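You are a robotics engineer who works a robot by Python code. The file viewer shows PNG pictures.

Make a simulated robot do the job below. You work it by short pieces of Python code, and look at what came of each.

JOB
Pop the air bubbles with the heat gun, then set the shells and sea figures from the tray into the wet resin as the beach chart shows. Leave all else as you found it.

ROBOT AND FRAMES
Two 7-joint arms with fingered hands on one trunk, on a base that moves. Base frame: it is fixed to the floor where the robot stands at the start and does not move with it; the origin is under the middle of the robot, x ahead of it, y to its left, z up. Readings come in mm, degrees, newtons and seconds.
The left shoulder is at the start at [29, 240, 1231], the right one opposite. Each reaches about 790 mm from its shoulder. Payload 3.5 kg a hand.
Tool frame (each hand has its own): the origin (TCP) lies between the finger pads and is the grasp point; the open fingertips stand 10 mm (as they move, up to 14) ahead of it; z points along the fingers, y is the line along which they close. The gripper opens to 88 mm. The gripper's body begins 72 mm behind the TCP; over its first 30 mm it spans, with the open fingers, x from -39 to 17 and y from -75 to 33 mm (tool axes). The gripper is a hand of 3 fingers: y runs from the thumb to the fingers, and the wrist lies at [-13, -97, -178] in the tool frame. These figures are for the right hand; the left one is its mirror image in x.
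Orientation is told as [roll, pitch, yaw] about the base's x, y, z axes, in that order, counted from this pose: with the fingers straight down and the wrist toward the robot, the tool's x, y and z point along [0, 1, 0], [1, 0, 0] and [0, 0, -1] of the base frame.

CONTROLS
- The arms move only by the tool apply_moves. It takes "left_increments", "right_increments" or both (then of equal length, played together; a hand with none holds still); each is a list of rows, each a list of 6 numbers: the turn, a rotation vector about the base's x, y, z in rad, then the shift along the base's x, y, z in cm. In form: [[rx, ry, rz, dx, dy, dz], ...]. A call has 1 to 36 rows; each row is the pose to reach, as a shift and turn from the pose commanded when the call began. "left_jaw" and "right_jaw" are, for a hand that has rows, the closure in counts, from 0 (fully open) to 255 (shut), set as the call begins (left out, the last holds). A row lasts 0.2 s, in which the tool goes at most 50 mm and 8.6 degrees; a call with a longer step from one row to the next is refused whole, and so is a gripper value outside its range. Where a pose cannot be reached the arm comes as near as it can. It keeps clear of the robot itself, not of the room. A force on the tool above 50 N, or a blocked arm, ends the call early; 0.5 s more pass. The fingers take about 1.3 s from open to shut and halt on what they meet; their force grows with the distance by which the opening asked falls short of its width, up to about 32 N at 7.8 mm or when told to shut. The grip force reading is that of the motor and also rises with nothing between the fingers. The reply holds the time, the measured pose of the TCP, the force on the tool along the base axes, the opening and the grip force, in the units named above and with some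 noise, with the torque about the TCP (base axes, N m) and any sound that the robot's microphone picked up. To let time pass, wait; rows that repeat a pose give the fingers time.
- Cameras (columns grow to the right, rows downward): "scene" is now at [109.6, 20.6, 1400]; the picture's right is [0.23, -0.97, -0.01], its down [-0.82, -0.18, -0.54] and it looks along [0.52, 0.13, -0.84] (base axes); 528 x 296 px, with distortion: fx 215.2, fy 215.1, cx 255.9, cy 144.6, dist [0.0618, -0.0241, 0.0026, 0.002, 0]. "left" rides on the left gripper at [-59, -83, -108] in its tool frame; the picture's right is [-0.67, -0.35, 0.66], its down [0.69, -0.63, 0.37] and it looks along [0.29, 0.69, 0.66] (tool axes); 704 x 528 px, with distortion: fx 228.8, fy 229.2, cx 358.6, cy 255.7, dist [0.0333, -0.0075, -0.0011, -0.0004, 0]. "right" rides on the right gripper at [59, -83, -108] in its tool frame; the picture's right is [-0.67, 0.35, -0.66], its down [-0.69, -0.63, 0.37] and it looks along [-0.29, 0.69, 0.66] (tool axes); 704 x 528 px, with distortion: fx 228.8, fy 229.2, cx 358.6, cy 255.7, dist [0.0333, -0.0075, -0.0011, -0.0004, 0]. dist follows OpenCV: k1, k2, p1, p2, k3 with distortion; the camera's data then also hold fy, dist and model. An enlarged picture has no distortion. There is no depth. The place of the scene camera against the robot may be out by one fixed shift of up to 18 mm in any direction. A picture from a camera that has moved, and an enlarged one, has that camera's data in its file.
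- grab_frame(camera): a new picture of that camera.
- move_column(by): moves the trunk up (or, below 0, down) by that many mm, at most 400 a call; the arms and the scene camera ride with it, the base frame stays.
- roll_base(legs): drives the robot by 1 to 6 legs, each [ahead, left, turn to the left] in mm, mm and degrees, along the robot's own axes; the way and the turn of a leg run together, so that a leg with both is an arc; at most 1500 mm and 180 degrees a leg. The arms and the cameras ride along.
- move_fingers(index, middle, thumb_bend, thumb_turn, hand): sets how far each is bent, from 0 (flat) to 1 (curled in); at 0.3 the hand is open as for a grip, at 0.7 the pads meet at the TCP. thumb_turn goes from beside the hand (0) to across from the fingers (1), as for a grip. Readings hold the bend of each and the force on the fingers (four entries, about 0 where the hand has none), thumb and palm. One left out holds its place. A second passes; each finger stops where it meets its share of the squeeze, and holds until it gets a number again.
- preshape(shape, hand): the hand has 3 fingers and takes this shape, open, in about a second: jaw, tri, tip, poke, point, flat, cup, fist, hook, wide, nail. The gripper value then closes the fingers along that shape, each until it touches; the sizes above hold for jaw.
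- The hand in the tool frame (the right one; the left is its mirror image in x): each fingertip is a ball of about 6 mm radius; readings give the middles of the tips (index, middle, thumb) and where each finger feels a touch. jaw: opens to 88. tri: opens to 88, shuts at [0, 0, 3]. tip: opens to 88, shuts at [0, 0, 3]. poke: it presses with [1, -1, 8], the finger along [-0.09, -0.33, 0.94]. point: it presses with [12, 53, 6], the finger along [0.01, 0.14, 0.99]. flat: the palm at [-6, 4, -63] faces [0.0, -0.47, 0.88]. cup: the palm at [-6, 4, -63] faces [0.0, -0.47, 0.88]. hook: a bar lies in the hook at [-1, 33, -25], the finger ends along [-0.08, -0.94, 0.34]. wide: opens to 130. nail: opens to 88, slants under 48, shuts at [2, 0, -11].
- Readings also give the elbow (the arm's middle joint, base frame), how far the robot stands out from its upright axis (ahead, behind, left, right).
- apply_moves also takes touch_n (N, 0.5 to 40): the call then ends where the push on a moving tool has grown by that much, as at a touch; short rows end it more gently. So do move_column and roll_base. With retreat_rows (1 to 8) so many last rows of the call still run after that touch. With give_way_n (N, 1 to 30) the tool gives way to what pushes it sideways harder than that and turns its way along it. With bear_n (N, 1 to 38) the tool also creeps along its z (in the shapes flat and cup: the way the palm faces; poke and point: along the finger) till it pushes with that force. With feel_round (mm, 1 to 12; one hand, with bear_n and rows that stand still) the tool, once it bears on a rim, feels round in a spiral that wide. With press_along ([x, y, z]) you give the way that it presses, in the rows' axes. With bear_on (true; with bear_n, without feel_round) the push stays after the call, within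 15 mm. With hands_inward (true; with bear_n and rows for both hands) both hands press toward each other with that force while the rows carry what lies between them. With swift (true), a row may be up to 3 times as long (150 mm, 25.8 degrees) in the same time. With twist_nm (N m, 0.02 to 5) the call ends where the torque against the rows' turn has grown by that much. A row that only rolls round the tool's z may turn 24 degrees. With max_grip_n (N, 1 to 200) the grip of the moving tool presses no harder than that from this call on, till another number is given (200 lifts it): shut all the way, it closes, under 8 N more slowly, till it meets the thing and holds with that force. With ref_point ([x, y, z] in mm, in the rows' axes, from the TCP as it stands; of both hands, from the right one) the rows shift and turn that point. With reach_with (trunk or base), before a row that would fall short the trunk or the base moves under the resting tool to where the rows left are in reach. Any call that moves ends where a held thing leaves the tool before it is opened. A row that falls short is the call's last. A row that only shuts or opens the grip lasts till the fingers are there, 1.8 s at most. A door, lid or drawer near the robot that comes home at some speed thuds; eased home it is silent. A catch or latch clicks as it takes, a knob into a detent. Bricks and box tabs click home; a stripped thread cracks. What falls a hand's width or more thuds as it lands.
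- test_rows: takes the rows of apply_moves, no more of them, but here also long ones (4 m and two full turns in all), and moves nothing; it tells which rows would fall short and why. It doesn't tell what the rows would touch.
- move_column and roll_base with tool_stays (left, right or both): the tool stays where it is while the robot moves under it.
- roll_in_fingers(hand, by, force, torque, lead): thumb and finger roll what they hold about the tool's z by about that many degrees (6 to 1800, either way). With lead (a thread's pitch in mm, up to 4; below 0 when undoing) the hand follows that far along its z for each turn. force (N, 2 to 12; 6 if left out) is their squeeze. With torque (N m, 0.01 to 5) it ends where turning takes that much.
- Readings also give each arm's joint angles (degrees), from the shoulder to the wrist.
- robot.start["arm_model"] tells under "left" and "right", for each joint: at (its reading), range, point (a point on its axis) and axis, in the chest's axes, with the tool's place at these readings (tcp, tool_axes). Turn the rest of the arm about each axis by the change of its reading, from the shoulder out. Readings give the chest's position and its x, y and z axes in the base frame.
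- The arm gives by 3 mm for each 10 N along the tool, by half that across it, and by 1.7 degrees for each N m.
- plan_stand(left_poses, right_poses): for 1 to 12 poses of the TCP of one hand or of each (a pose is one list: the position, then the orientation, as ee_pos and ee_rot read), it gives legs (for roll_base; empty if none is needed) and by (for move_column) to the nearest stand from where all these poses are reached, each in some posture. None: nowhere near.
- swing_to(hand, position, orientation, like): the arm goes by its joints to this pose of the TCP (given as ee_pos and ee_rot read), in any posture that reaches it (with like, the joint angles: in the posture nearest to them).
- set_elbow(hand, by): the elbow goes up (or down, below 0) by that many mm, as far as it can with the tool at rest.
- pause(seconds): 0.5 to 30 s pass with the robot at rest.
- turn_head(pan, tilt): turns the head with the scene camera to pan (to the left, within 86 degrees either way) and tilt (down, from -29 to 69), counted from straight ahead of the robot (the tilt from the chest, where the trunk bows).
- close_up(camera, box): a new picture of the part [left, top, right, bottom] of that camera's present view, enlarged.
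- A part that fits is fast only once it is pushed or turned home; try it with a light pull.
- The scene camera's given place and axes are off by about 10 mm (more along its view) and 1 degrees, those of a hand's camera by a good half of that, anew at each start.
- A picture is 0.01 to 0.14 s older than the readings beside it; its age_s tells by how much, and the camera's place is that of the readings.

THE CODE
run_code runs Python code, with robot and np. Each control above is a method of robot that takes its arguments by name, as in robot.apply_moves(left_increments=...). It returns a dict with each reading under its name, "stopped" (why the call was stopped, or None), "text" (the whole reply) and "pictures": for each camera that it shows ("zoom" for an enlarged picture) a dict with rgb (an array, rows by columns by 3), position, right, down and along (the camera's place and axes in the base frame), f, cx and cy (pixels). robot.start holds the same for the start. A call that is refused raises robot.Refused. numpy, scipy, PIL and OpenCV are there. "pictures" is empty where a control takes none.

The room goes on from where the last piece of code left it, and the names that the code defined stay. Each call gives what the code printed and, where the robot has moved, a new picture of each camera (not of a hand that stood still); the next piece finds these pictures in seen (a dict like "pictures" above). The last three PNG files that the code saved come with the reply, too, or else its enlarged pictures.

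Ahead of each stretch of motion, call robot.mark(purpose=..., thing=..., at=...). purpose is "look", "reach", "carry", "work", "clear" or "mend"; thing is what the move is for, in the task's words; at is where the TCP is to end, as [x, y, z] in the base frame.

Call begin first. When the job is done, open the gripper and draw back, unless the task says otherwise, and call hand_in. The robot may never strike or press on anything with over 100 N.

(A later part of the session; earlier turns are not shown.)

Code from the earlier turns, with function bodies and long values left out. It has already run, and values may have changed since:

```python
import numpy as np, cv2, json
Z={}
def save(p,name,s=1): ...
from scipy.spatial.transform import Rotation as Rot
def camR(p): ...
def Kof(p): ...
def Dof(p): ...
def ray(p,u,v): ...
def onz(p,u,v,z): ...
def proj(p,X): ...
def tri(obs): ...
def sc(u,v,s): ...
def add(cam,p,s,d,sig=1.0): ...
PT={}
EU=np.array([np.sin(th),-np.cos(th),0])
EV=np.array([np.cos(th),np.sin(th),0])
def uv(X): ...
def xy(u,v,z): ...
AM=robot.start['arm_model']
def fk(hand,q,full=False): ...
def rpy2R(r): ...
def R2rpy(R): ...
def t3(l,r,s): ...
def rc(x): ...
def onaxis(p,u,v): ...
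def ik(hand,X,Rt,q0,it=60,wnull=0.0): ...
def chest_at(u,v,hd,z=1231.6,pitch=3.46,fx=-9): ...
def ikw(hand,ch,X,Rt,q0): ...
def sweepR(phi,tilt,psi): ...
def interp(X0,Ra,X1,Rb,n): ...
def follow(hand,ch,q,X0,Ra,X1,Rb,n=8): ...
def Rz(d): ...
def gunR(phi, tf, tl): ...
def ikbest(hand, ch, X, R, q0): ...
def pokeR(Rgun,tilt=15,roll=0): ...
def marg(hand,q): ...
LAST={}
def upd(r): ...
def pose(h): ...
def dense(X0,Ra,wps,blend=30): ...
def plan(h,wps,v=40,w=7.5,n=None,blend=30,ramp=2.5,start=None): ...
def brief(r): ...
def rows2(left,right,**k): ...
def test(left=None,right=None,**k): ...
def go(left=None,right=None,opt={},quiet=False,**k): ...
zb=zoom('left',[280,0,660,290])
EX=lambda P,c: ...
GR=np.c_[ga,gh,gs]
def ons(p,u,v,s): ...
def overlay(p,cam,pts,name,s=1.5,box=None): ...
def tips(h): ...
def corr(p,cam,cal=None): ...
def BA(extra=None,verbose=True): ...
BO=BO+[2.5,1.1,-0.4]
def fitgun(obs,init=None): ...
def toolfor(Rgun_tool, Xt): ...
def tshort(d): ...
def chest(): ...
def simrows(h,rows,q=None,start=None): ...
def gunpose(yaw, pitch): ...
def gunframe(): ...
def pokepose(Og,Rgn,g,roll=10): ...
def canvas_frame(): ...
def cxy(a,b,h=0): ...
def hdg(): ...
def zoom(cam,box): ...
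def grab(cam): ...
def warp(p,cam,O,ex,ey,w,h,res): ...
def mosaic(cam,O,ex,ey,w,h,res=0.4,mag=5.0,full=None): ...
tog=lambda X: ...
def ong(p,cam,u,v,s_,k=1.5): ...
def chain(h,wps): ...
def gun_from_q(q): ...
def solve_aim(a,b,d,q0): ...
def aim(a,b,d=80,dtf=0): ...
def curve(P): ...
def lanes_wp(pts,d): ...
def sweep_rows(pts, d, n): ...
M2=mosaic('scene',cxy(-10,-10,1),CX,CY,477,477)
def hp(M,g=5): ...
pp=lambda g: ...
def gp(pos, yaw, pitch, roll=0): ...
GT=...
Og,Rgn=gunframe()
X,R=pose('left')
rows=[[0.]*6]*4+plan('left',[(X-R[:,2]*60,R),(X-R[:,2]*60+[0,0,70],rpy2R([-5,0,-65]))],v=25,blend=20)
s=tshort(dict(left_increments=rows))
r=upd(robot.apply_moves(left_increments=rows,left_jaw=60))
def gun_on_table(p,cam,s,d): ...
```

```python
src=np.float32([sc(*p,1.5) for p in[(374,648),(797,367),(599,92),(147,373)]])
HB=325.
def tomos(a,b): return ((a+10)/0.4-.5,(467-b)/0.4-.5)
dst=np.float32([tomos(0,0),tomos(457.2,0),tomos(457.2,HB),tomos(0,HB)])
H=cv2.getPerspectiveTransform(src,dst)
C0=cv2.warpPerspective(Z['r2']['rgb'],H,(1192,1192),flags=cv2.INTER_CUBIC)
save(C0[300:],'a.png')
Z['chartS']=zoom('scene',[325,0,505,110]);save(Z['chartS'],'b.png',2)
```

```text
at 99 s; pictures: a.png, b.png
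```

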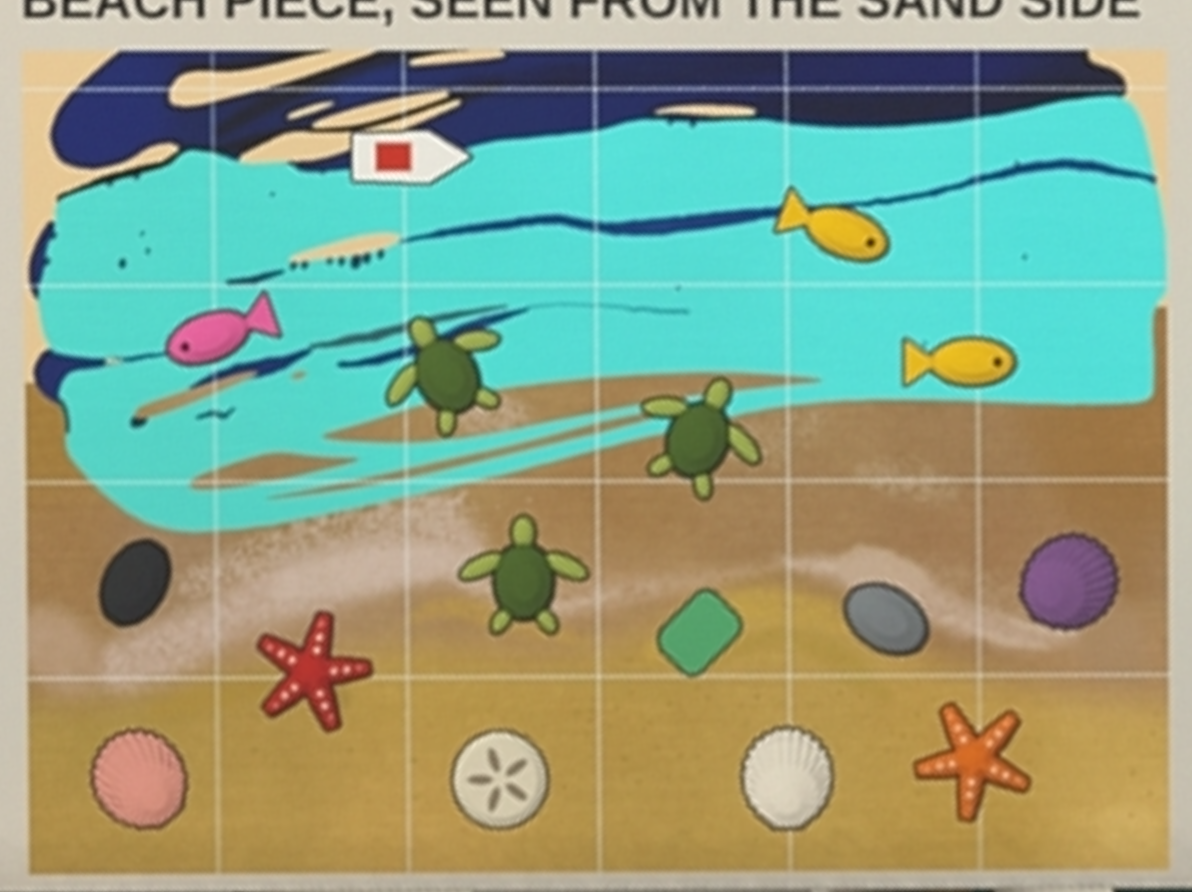

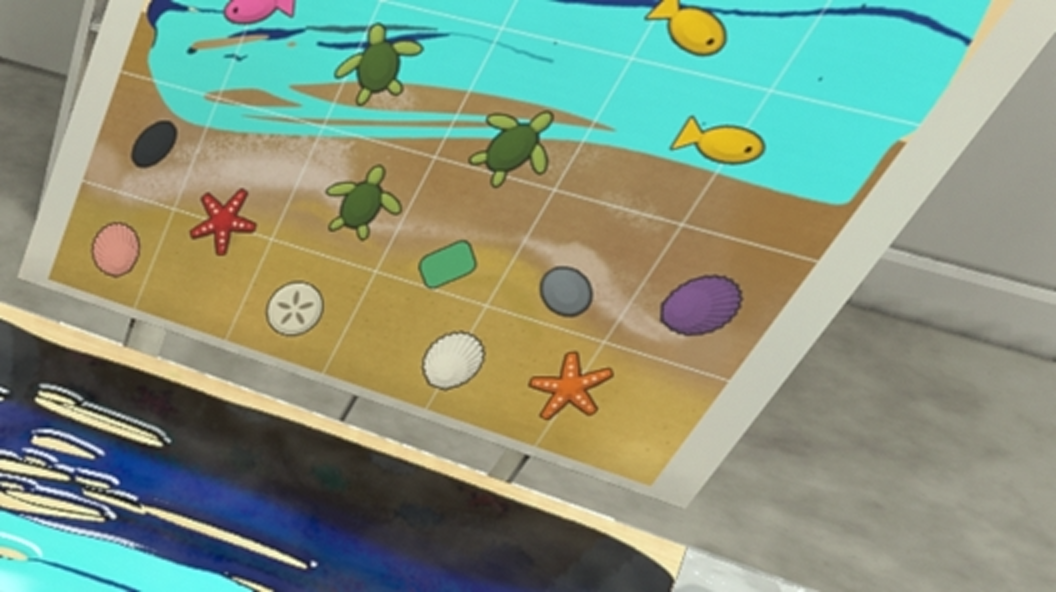

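```python
Hinv=np.linalg.inv(H);g=C0.astype(float).min(2)
S_,D_=[],[]
def peak(prof,c):
    p=prof-np.median(prof);i=np.argmax(p);w=np.clip(p[max(i-2,0):i+3],0,None);return c+(np.arange(max(i-2,0),max(i-2,0)+len(w))@w)/w.sum()
for j,row in enumerate((677,481,285,89)):
    for i,col in enumerate((215,405,597,787,977)):
        y=row+300;x=col
        px=peak(np.median(g[y-35:y+35,x-8:x+9],axis=0),x-8);py=peak(np.median(g[y-8:y+9,x-35:x+35],axis=1),y-8)
        S_.append((px,py));D_.append(tomos(76.2*(i+1),76.2*(j+1)))
H2,m=cv2.findHomography(np.float32(S_),np.float32(D_),cv2.RANSAC,1.5);print(m.ravel())
C1=cv2.warpPerspective(Z['r2']['rgb'],H2@H,(1192,1192),flags=cv2.INTER_CUBIC)
save(C1[340:],'a.png');save((0.5*C1[340:]+0.5*M2[340:]),'b.png')
```

```text
[1 1 1 1 1 1 1 1 1 1 1 1 1 1 1 1 0 1 1 1]
at 99 s; pictures: a.png, b.png
```

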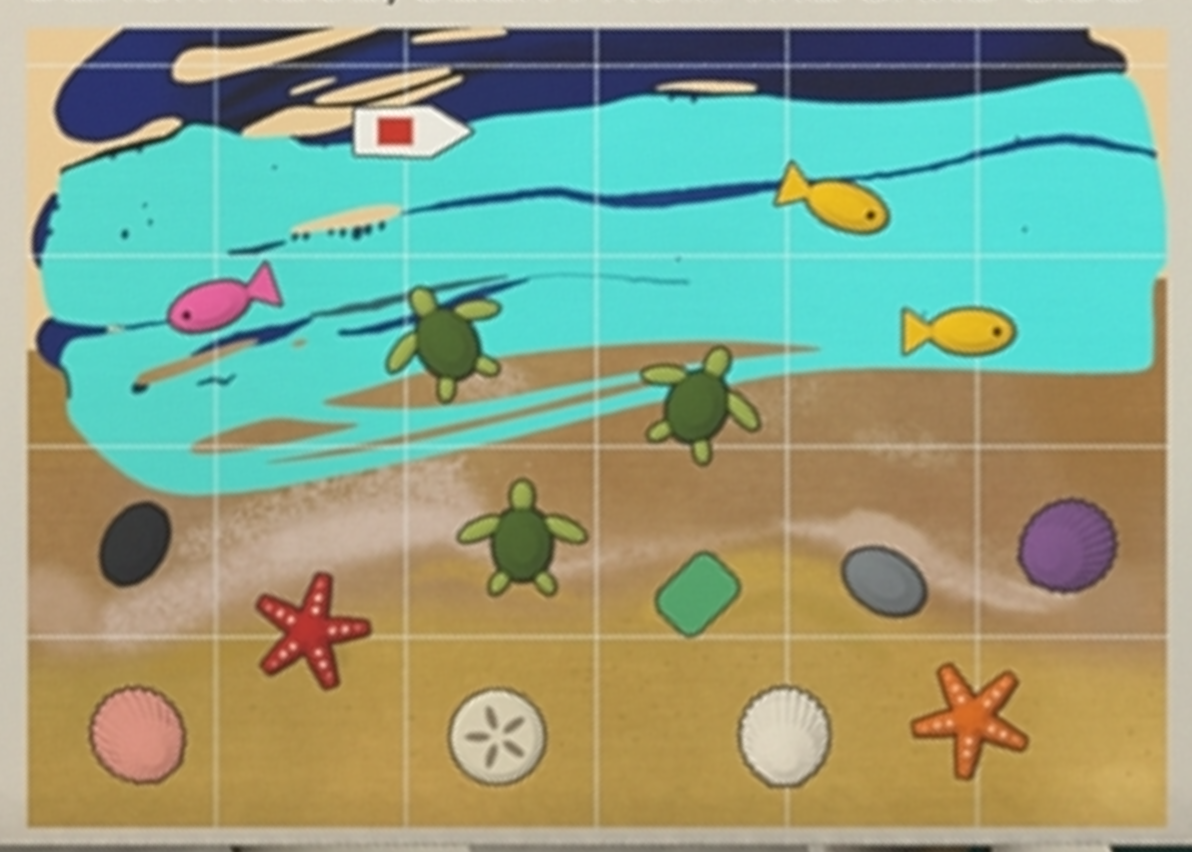

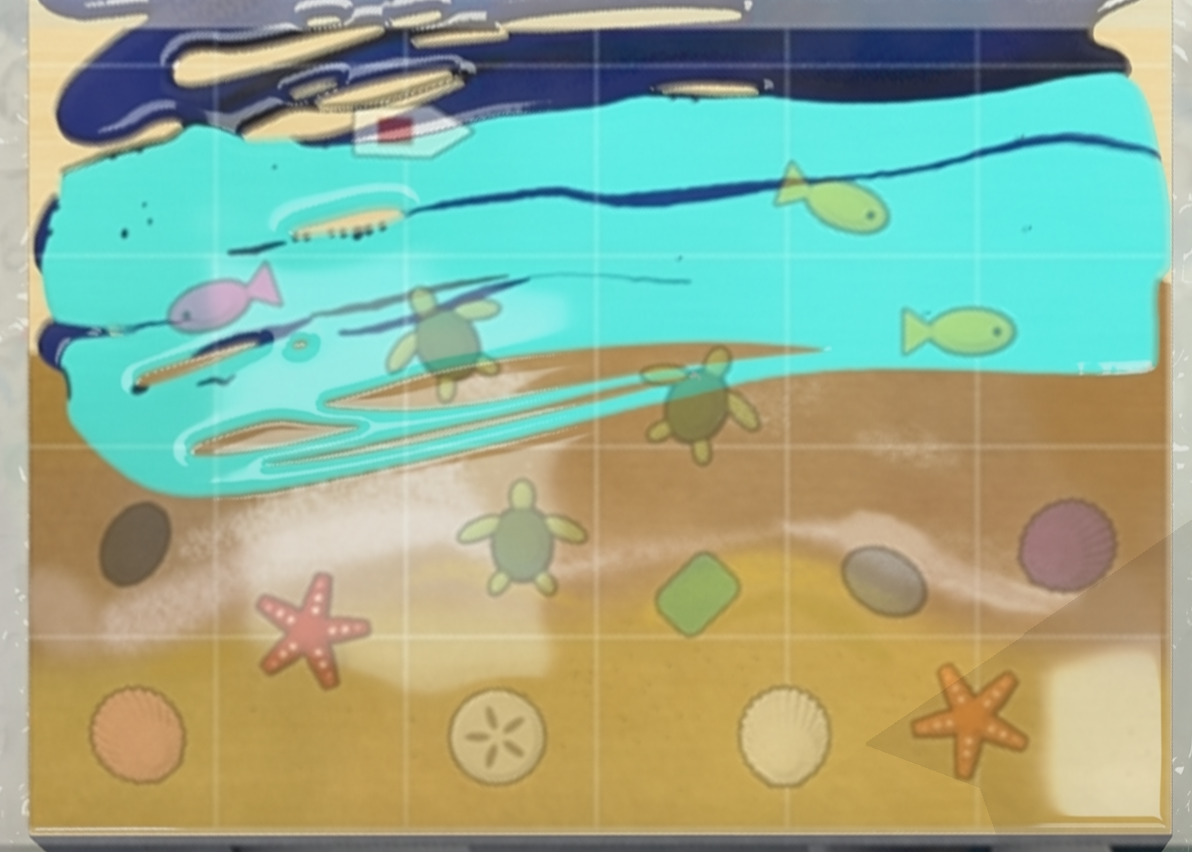

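```python
def frommos(x,y): return (x+.5)*.4-10,467-(y+340+.5)*.4
TG={k:(*frommos(x,y),h) for k,(x,y,h) in dict(boat=(408,131,0),yf1=(846,206,-19.4),yf2=(972,331,0),pfish=(208,305,198),tA=(448,343,120.6),tB=(696,405,64),tC=(522,543,90),black=(135,544,62),grey=(885,581,152),glass=(698,593,47),purple=(1067,546,25),rstar=(312,631,4),pink=(138,735,115),dollar=(497,736,36),white=(785,736,88),ostar=(971,719,45)).items()}
for k,v in TG.items(): print(k,np.round(v),uv(cxy(v[0],v[1])).round())
robot.mark(purpose='look',thing='tray',at=[float(x) for x in pose('right')[0]])
r=upd(robot.turn_head(pan=-10,tilt=46))
g3=grab('scene');save(g3,'a.png',2)
save(cv2.resize(C1[340+470:340+800,1000-290:1150],None,fx=2.5,fy=2.5,interpolation=cv2.INTER_CUBIC),'b.png')
```

```text
boat [153. 278.   0.] [397. 879. 871.]
yf1 [329. 248. -19.] [572. 850. 871.]
yf2 [379. 198.   0.] [623. 800. 871.]
pfish [ 73. 209. 198.] [317. 809. 871.]
tA [169. 194. 121.] [413. 794. 871.]
tB [269. 169.  64.] [513. 770. 871.]
tC [199. 114.  90.] [443. 714. 871.]
black [ 44. 113.  62.] [289. 713. 871.]
grey [344.  98. 152.] [589. 700. 871.]
glass [269.  94.  47.] [514. 695. 871.]
purple [417. 112.  25.] [661. 715. 871.]
rstar [115.  78.   4.] [360. 679. 871.]
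pink [ 45.  37. 115.] [290. 636. 871.]
dollar [189.  36.  36.] [434. 637. 871.]
white [304.  36.  88.] [549. 638. 871.]
ostar [379.  43.  45.] [623. 645. 871.]
at 101 s; pictures: scene, a.png, b.png
```

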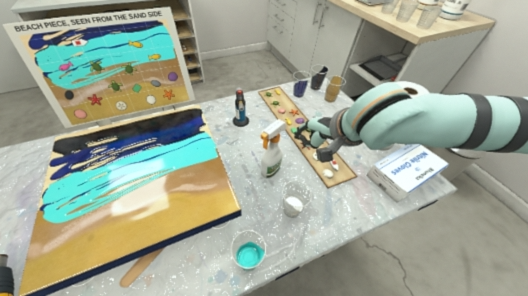

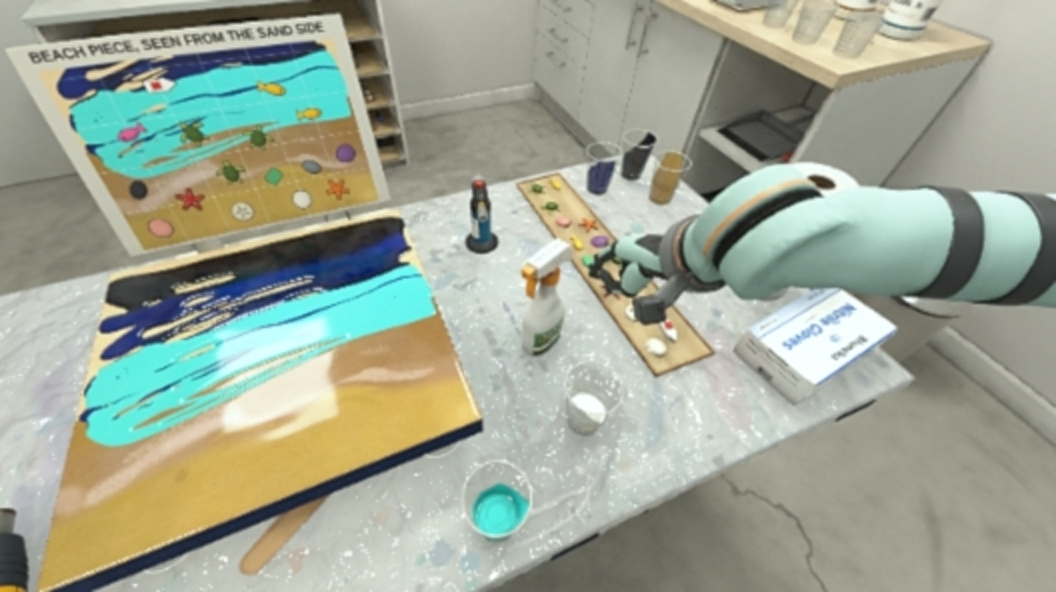

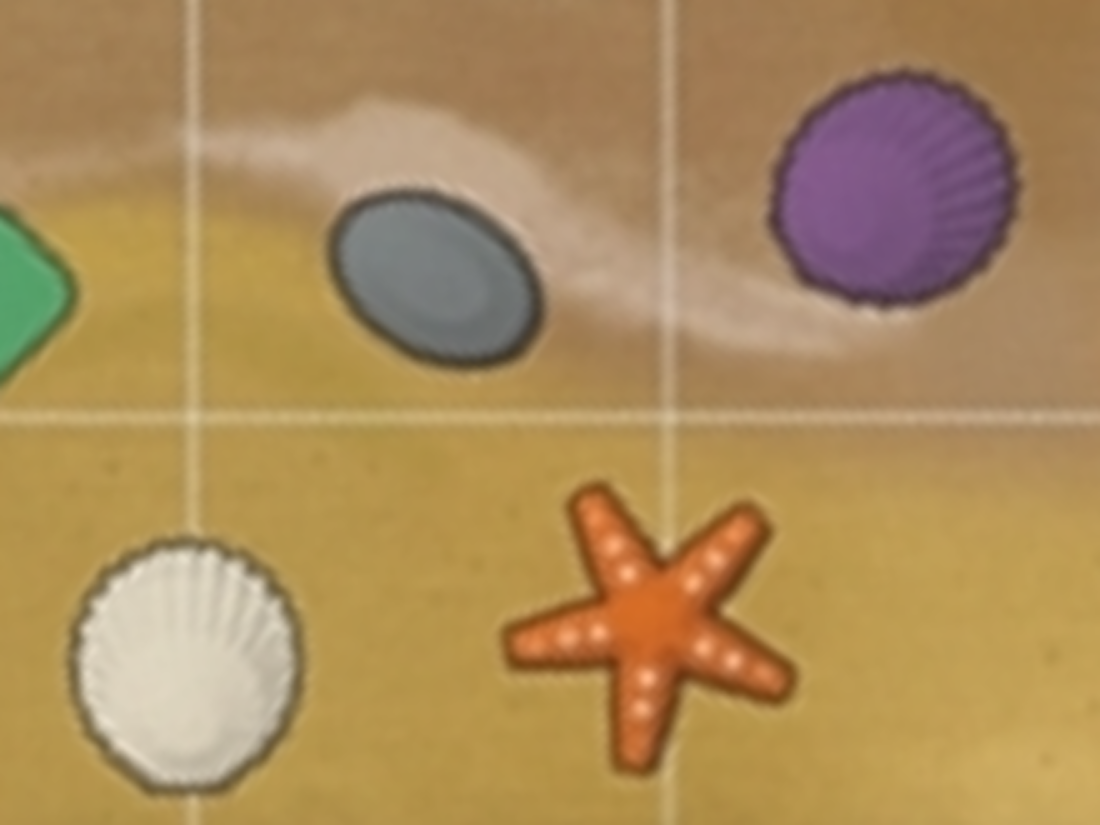

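```python
TO=xy(980,580,772);TW,TH=180,650
A1,_=warp(Z['tray2'],'scene',TO,EU,EV,TW,TH,0.5)
A2=mosaic('scene',TO,EU,EV,TW,TH,0.5,mag=6);A3=mosaic('right',TO,EU,EV,TW,TH,0.5,mag=6)
save(np.hstack([A1,A2,A3]),'a.png')
Z['obS']=zoom('scene',[220,55,380,200]);Z['obR']=zoom('right',[240,130,420,300]);save(Z['obS'],'b.png',2.5);save(Z['obR'],'c.png',1.5)
```

```text
at 101 s; pictures: a.png, b.png, c.png
```

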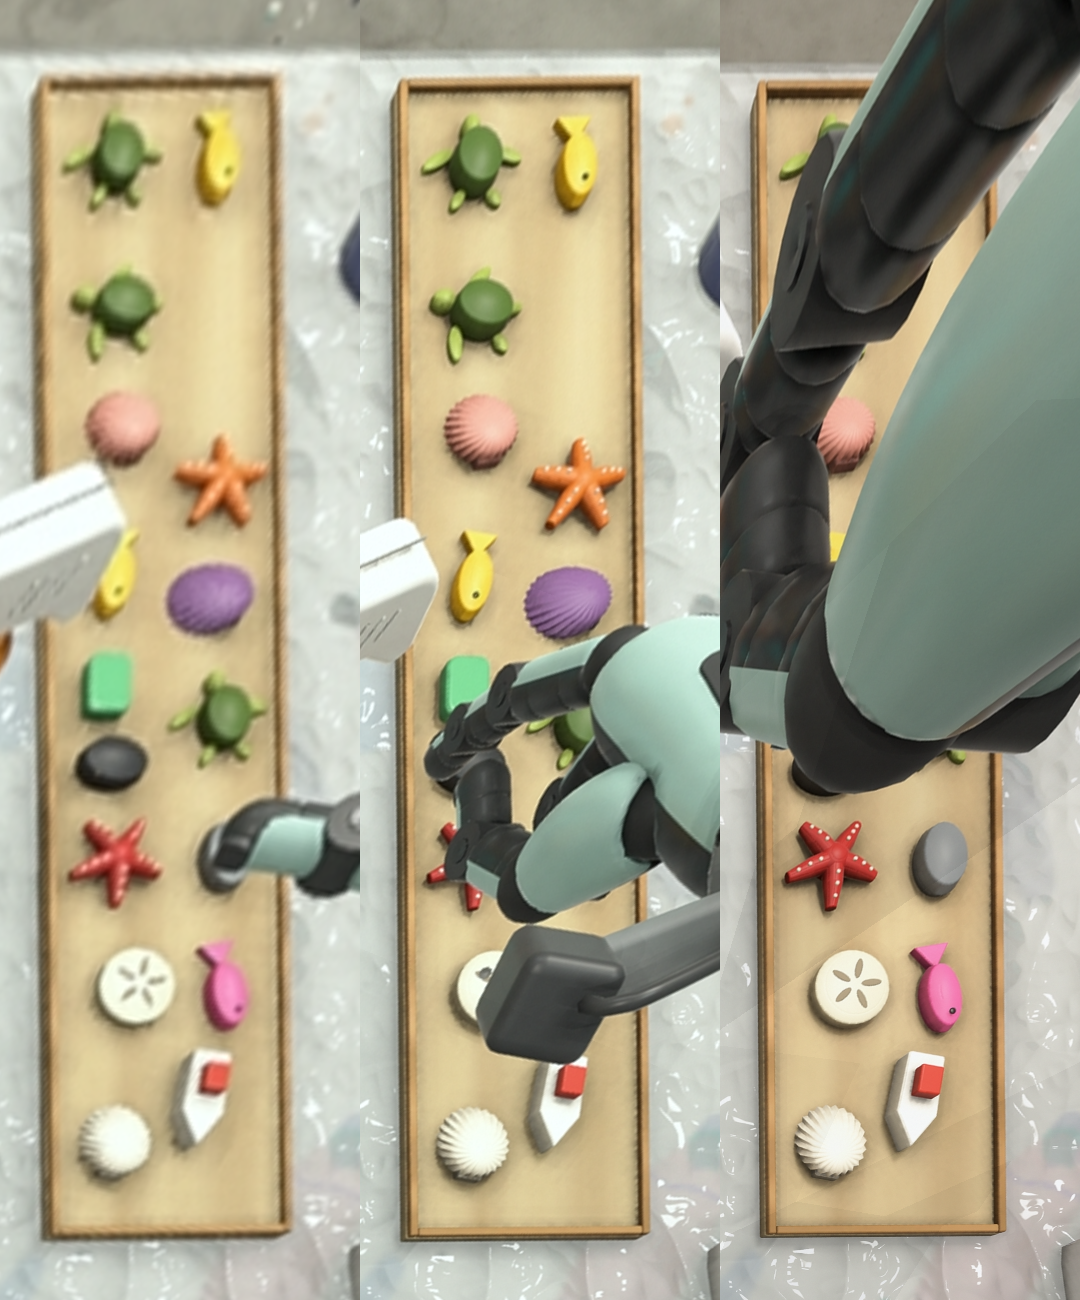

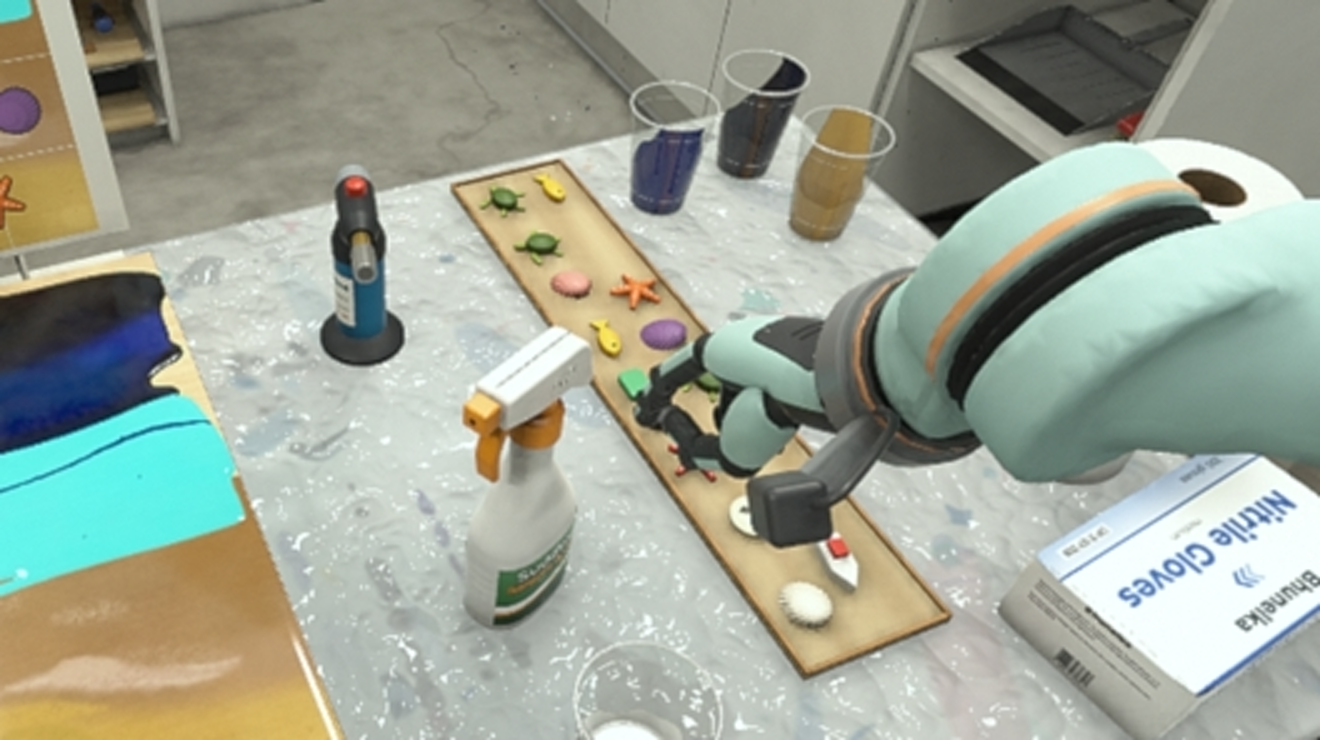

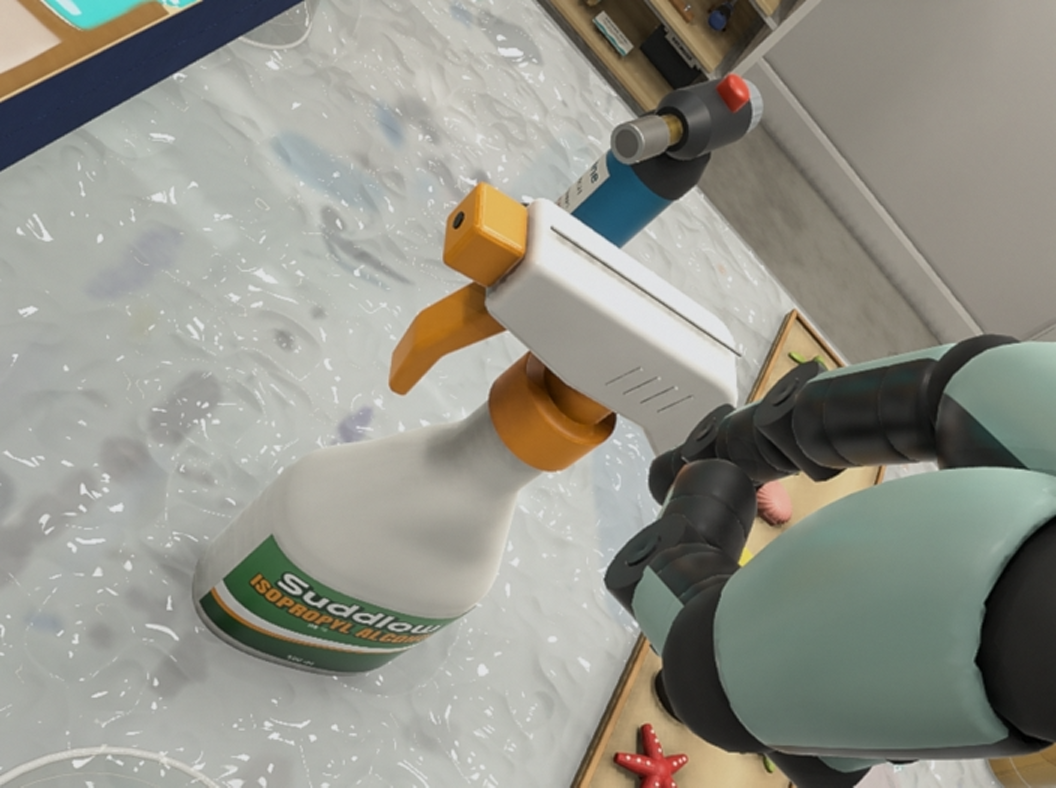

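```python
q1,q2=corr(Z['obS'],'scene'),corr(Z['obR'],'right')
for k,(a,b) in dict(spray_nozzle=((472,420),(458,220)),spray_rear=((566,335),(740,355)),torch_btn=((355,186),(733,91)),torch_noz=((366,270),(627,143))).items():
    X_,e=tri([(q1,*sc(*a,2.5)),(q2,*sc(*b,1.5))]);print(k,uv(X_),e)
T0=corr(Z['tray0'],'scene')
for k,(a,b) in dict(bluerim=((674,104),(387,50)),goldrim=((848,131),(536,51)),towel=((1211,187),(843,11)),cup=((647,705),(598,385))).items():
    X_,e=tri([(q1,*sc(*a,2.5)),(T0,*sc(*b,2))]);print(k,uv(X_),e)
Bp=np.array([*LAST['robot x, y, heading'][:2],0])
for x in (720,780,840,900,960):
    for pit in (0,-30):
        print(x,pit,tshort(dict(right_increments=chain('right',[(Bp+[x,-240,775],rpy2R([0,pit,0]))])))[40:])
```

```text
spray_nozzle [809.2 726.4 974.1] [0.3, 0.3]
spray_rear [882.9 762.  981.6] [1.8, 1.8]
torch_btn [ 852.3 1035.2  906.9] [0.3, 0.3]
torch_noz [832.8 960.3 888.7] [1.1, 1.1]
bluerim [1180.4 1107.9  864. ] [1.6, 1.6]
goldrim [1299.9 1015.3  866.2] [0.4, 0.4]
towel [1324.6  728.   990.1] [0.2, 0.2]
cup [857.9 591.9 866.5] [0.3, 0.3]
720 0 1: the arm is stretched; short by 56.0 mm and 1.0 degrees; the last pose is in reach with the trunk moved by -150.0 mm
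720 -30 1: the arm is stretched; short by 30.0 mm and 2.0 degrees; the last pose is in reach with the trunk moved by -100.0 mm
780 0 1: the arm is stretched; short by 112.0 mm and 2.0 degrees; the last pose is in reach with the trunk moved by -250.0 mm
780 -30 1: the arm is stretched; short by 77.0 mm and 6.0 degrees; the last pose is in reach with the trunk moved by -150.0 mm
840 0 1: the arm is stretched; short by 166.0 mm and 3.0 degrees; the last pose is in reach with the trunk moved by -250.0 mm
840 -30 1: the arm is stretched; short by 132.0 mm and 8.0 degrees; the last pose is in reach with the trunk moved by -250.0 mm
900 0 1: the arm is stretched; short by 222.0 mm and 5.0 degrees; no clear posture reaches the last pose from here; it does with the base 100.0 mm ahead and 0.0 to the left and the trunk moved by -300.0
900 -30 1: the arm is stretched; short by 189.0 mm and 12.0 degrees; the last pose is in reach with the trunk moved by -300.0 mm
960 0 1: the arm is stretched; short by 278.0 mm and 5.0 degrees; no clear posture reaches the last pose from here; it does with the base 200.0 mm ahead and 0.0 to the left and the trunk moved by -300.0
960 -30 1: the arm is stretched; short by 244.0 mm and 14.0 degrees; no clear posture reaches the last pose from here; it does with the base 100.0 mm ahead and 0.0 to the left and the trunk moved by -300.0
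at 101 s; pictures: scene
```

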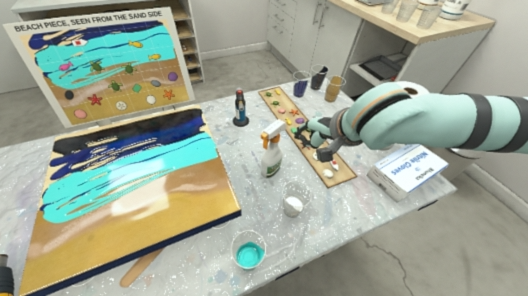

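```python
def skew(a): return np.array([[0,-a[2],a[1]],[a[2],0,-a[0]],[-a[1],a[0],0]])
_M={}
for h in AM:
    m=AM[h];A=np.array(m['axis'],float);A/=np.linalg.norm(A,axis=1)[:,None]
    _M[h]=(A,np.array(m['point'],float),np.array([skew(a) for a in A]),np.array([skew(a)@skew(a) for a in A]),np.array(m['at']),np.array(m['tcp']),np.array(m['tool_axes']).T)
I3=np.eye(3)
def fk(hand,q,full=False):
    A0,P0_,K,K2,at,tcp,TA=_M[hand];t_=np.radians(np.asarray(q)-at)
    Rs=I3+np.sin(t_)[:,None,None]*K+(1-np.cos(t_))[:,None,None]*K2
    Rm=I3;t=np.zeros(3);P=np.empty((7,3));A=np.empty((7,3))
    for i in range(7):
        P[i]=Rm@P0_[i]+t;A[i]=Rm@A0[i];Rm=Rm@Rs[i];t=P[i]-Rm@P0_[i]
    return (Rm@tcp+t,Rm@TA,P,A) if full else (Rm@tcp+t,Rm@TA)
FIG={k:(980+x*.5,1230-y*.5,h) for k,(x,y,h) in dict(t1=(116,162,92),ya=(215,168,-90),t2=(122,310,170),pink=(121,430,-100),ostar=(220,487,90),yb=(112,583,-101),purple=(208,602,195),glass=(105,687,90),t3=(226,718,105),black=(112,763,5),rstar=(112,860,-88),grey=(219,860,85),dollar=(131,988,0),pfish=(219,998,-80),boat=(195,1097,-102),white=(110,1143,175)).items()}
def toolR(yaw,lean=0):  # yaw of tool y from table-forward (left +); lean about tool y, + moves the wrist toward tool +x
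    R=rpy2R([0,0,yaw+13.1]);return R@Rot.from_euler('y',-lean,degrees=True).as_matrix()
WR=np.array([-13,-97,-178.])
print(uv(toolR(0,30)@WR),uv(toolR(-90,-30)@WR),uv(toolR(90,30)@WR))
print([round(np.linalg.norm(fk('right',[20,10,0,e,40,-90,40],True)[2][5]-fk('right',[20,10,0,e,40,-90,40],True)[2][1])) for e in (2,15,25,35,90,135,144)])
# pairs: figure, place, turn, closing directions relative to the figure's heading
PAIR=dict(t1='tB',t2='tA',t3='tC',ya='yf2',yb='yf1')
SYM=dict(ostar=72,rstar=72,dollar=72,black=180,grey=180,glass=180)
def turns(k):
    d=TG[PAIR.get(k,k)][2]-FIG[k][2];s=SYM.get(k,360);c=[(d+s*i) for i in range(-8,9)];return sorted([x for x in c if abs(x)<=181],key=abs)[:3]
for k in FIG: print(k,np.round(FIG[k]),np.round(turns(k)))
def shoulder(u,v,hd,col):
    c=chest_at(u,v,hd+13.1,1233+col);return c[0]+c[1]@np.array(AM['right']['point'][1])
def options(k):
    h=FIG[k][2]-90
    if k in('t1','t2','t3','ya','yb','pfish','boat','black','grey'): ys=[h+90,h-90]
    elif k=='glass': ys=[h,h+90,h-90,h+180]
    elif k in('ostar','rstar'): ys=[h+18+36*i for i in range(10)]
    else: ys=list(range(-90,91,30))
    return [(y+180)%360-180 for y in ys]
def reach(S,k):
    best=None;tg=TG[PAIR.get(k,k)]
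    for y in options(k):
        for tn in turns(k):
            if not(-105<y<105 and -60<y+tn<135):continue
            for ln in (0,15,-15,30,-30):
                w1=xy(FIG[k][0],FIG[k][1],772)+toolR(y,ln)@WR;w2=cxy(tg[0],tg[1],10)+toolR(y+tn,ln)@WR
                d1,d2=np.linalg.norm(w1-S),np.linalg.norm(w2-S);c=max(d1,d2,545)+abs(ln)*.3+max(0,290-min(d1,d2))*2
                if best is None or c<best[0]:best=(c,round(y),round(y+tn),ln,round(d1),round(d2))
    return best
for hd in (0,20,40):
  for u in (560,620,680,740):
    for col in (-60,-150):
        S=shoulder(u,238,hd,col);b={k:reach(S,k) for k in FIG};bad=[k for k in FIG if b[k] is None or max(b[k][4:])>572]
        print(hd,u,col,uv(S).round(),bad)
```

```text
[-77.7 -97.  160.7] [ -97.  -100.3  147.7] [ 97.  -77.7 160.7]
[588, 590, 586, 577, 456, 278, 237]
t1 [1038. 1149.   92.] [-28]
ya [1088. 1146.  -90.] [90]
t2 [1041. 1075.  170.] [-49.]
pink [1040. 1015. -100.] [-145]
ostar [1090.  986.   90.] [ 27 -45  99]
yb [1036.  938. -101.] [82.]
purple [1084.  929.  195.] [-170]
glass [1032.  886.   90.] [-43 137]
t3 [1093.  871.  105.] [-15]
black [1036.  848.    5.] [  57 -123]
rstar [1036.  800.  -88.] [ 20 -52  92]
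grey [1090.  800.   85.] [  67 -113]
dollar [1046.  736.    0.] [ -36   36 -108]
pfish [1090.  731.  -80.] [-82]
boat [1078.  682. -102.] [102]
white [1035.  658.  175.] [-87]
0 560 -60 [ 800.  272. 1172.] ['t1', 'ya', 't2', 'pink', 'ostar', 'yb', 'purple', 'glass', 't3', 'black', 'pfish', 'boat']
0 560 -150 [ 800.  272. 1082.] ['t1', 'ya', 't2', 'pink', 'ostar', 'yb', 'purple', 't3', 'pfish', 'boat']
0 620 -60 [ 860.  272. 1172.] ['t1', 'ya', 't2', 'pink', 'ostar', 'yb', 'purple', 'glass', 't3', 'black', 'pfish', 'boat']
0 620 -150 [ 860.  272. 1082.] ['t1', 'ya', 't2', 'pink', 'ostar', 'yb', 'purple', 't3', 'black', 'pfish', 'boat']
0 680 -60 [ 920.  272. 1172.] ['t1', 'ya', 't2', 'pink', 'ostar', 'yb', 'purple', 'glass', 't3', 'black', 'pfish', 'boat']
0 680 -150 [ 920.  272. 1082.] ['t1', 'ya', 't2', 'pink', 'ostar', 'yb', 'purple', 't3', 'black', 'pfish', 'boat']
0 740 -60 [ 980.  272. 1172.] ['t1', 'ya', 't2', 'pink', 'ostar', 'yb', 'purple', 'glass', 't3', 'black', 'rstar', 'pfish', 'boat']
0 740 -150 [ 980.  272. 1082.] ['t1', 'ya', 't2', 'pink', 'ostar', 'yb', 'purple', 't3', 'black', 'rstar', 'pfish', 'boat']
20 560 -60 [ 774.  352. 1172.] ['t1', 'ya', 't2', 'pink', 'ostar', 'yb', 'purple', 't3', 'pfish']
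20 560 -150 [ 774.  352. 1082.] ['t1', 'ya', 't2', 'pink', 'ostar', 'purple', 't3', 'pfish']
20 620 -60 [ 834.  352. 1172.] ['t1', 'ya', 't2', 'pink', 'ostar', 'yb', 'purple', 't3', 'pfish']
20 620 -150 [ 834.  352. 1082.] ['t1', 'ya', 't2', 'pink', 'ostar', 'purple', 't3', 'pfish']
20 680 -60 [ 894.  352. 1172.] ['t1', 'ya', 't2', 'pink', 'ostar', 'purple', 't3', 'black', 'pfish', 'boat']
20 680 -150 [ 894.  352. 1082.] ['t1', 'ya', 't2', 'pink', 'purple', 't3', 'black', 'pfish', 'boat']
20 740 -60 [ 954.  352. 1172.] ['t1', 'ya', 't2', 'pink', 'purple', 't3', 'black', 'pfish', 'boat']
20 740 -150 [ 954.  352. 1082.] ['t1', 'ya', 't2', 'pink', 'purple', 't3', 'black', 'pfish', 'boat']
40 560 -60 [ 722.  418. 1172.] ['t1', 'ya', 't2', 'pink', 'ostar', 'purple', 't3', 'pfish']
40 560 -150 [ 722.  418. 1082.] ['t1', 'ya', 't2', 'pink', 'ostar', 'purple', 't3']
40 620 -60 [ 782.  418. 1172.] ['t1', 'ya', 't2', 'pink', 'ostar', 'purple', 't3']
40 620 -150 [ 782.  418. 1082.] ['t1', 'ya', 't2', 'pink', 'purple', 't3']
40 680 -60 [ 842.  418. 1172.] ['t1', 'ya', 't2', 'pink', 'purple', 't3']
40 680 -150 [ 842.  418. 1082.] ['t1', 'ya', 't2', 'pink', 'purple', 't3']
40 740 -60 [ 902.  418. 1172.] ['t1', 'ya', 't2', 'pink', 'purple', 't3', 'black', 'pfish']
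40 740 -150 [ 902.  418. 1082.] ['t1', 'ya', 't2', 'pink', 'purple', 't3', 'black', 'boat']
at 101 s; pictures: none, as the robot has not moved
```

```python
gl=grab('left');zl=zoom('left',[400,0,704,250]);save(zl,'a.png',1.5)
Bp=np.array([*LAST['robot x, y, heading'][:2],0]);hd0=hdg()
def sil(p,cam,s,pts,Bp,hd):
    q=corr(p,cam)
    for uv_ in pts:
        o,d=ray(q,*sc(*uv_,s));o=Rz(-hd)@(o-Bp);d=Rz(-hd)@d
        t=-(o[:2]@d[:2])/(d[:2]@d[:2]);c=o+d*t
        print(uv_,'support',round(np.linalg.norm(c[:2])),'dir',round(np.degrees(np.arctan2(c[1],c[0]))),'z',round(c[2]))
print('V1');sil(zb,'left',1.5,[(833,20),(838,70),(842,125),(843,180),(846,275),(849,350),(853,425),(160,175),(250,290),(330,390),(415,490)],np.array([-1.5,-1.9,0]),0.1)
print('l13');sil(Z['l13'],'left',1.5,[(858,30),(852,62),(845,92),(447,10),(456,45),(468,75)],Bp,hd0)
print('now');sil(gl,'left',1,[(700,140),(690,165),(683,180),(420,10),(435,65),(450,100),(470,135)],Bp,hd0)
print(LAST['right_elbow'],uv(LAST['right_elbow']))
```

```text
V1
(833, 20) support 238 dir 140 z 712
(838, 70) support 240 dir 140 z 680
(842, 125) support 241 dir 140 z 641
(843, 180) support 240 dir 140 z 599
(846, 275) support 240 dir 140 z 510
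(849, 350) support 240 dir 140 z 423
(853, 425) support 241 dir 140 z 316
(160, 175) support 165 dir -3 z 928
(250, 290) support 168 dir -3 z 817
(330, 390) support 169 dir -2 z 689
(415, 490) support 167 dir -3 z 509
l13
(858, 30) support 241 dir 138 z 612
(852, 62) support 242 dir 138 z 579
(845, 92) support 242 dir 138 z 544
(447, 10) support 169 dir -5 z 741
(456, 45) support 173 dir -4 z 703
(468, 75) support 173 dir -4 z 665
now
(700, 140) support 249 dir 138 z 412
(690, 165) support 253 dir 138 z 342
(683, 180) support 254 dir 137 z 293
(420, 10) support 162 dir -3 z 859
(435, 65) support 169 dir -2 z 768
(450, 100) support 166 dir -2 z 683
(470, 135) support 151 dir -4 z 565
[575.1, -1004.1, 1230.5] [1108.3  332.6 1230.5]
at 101 s; pictures: a.png
```

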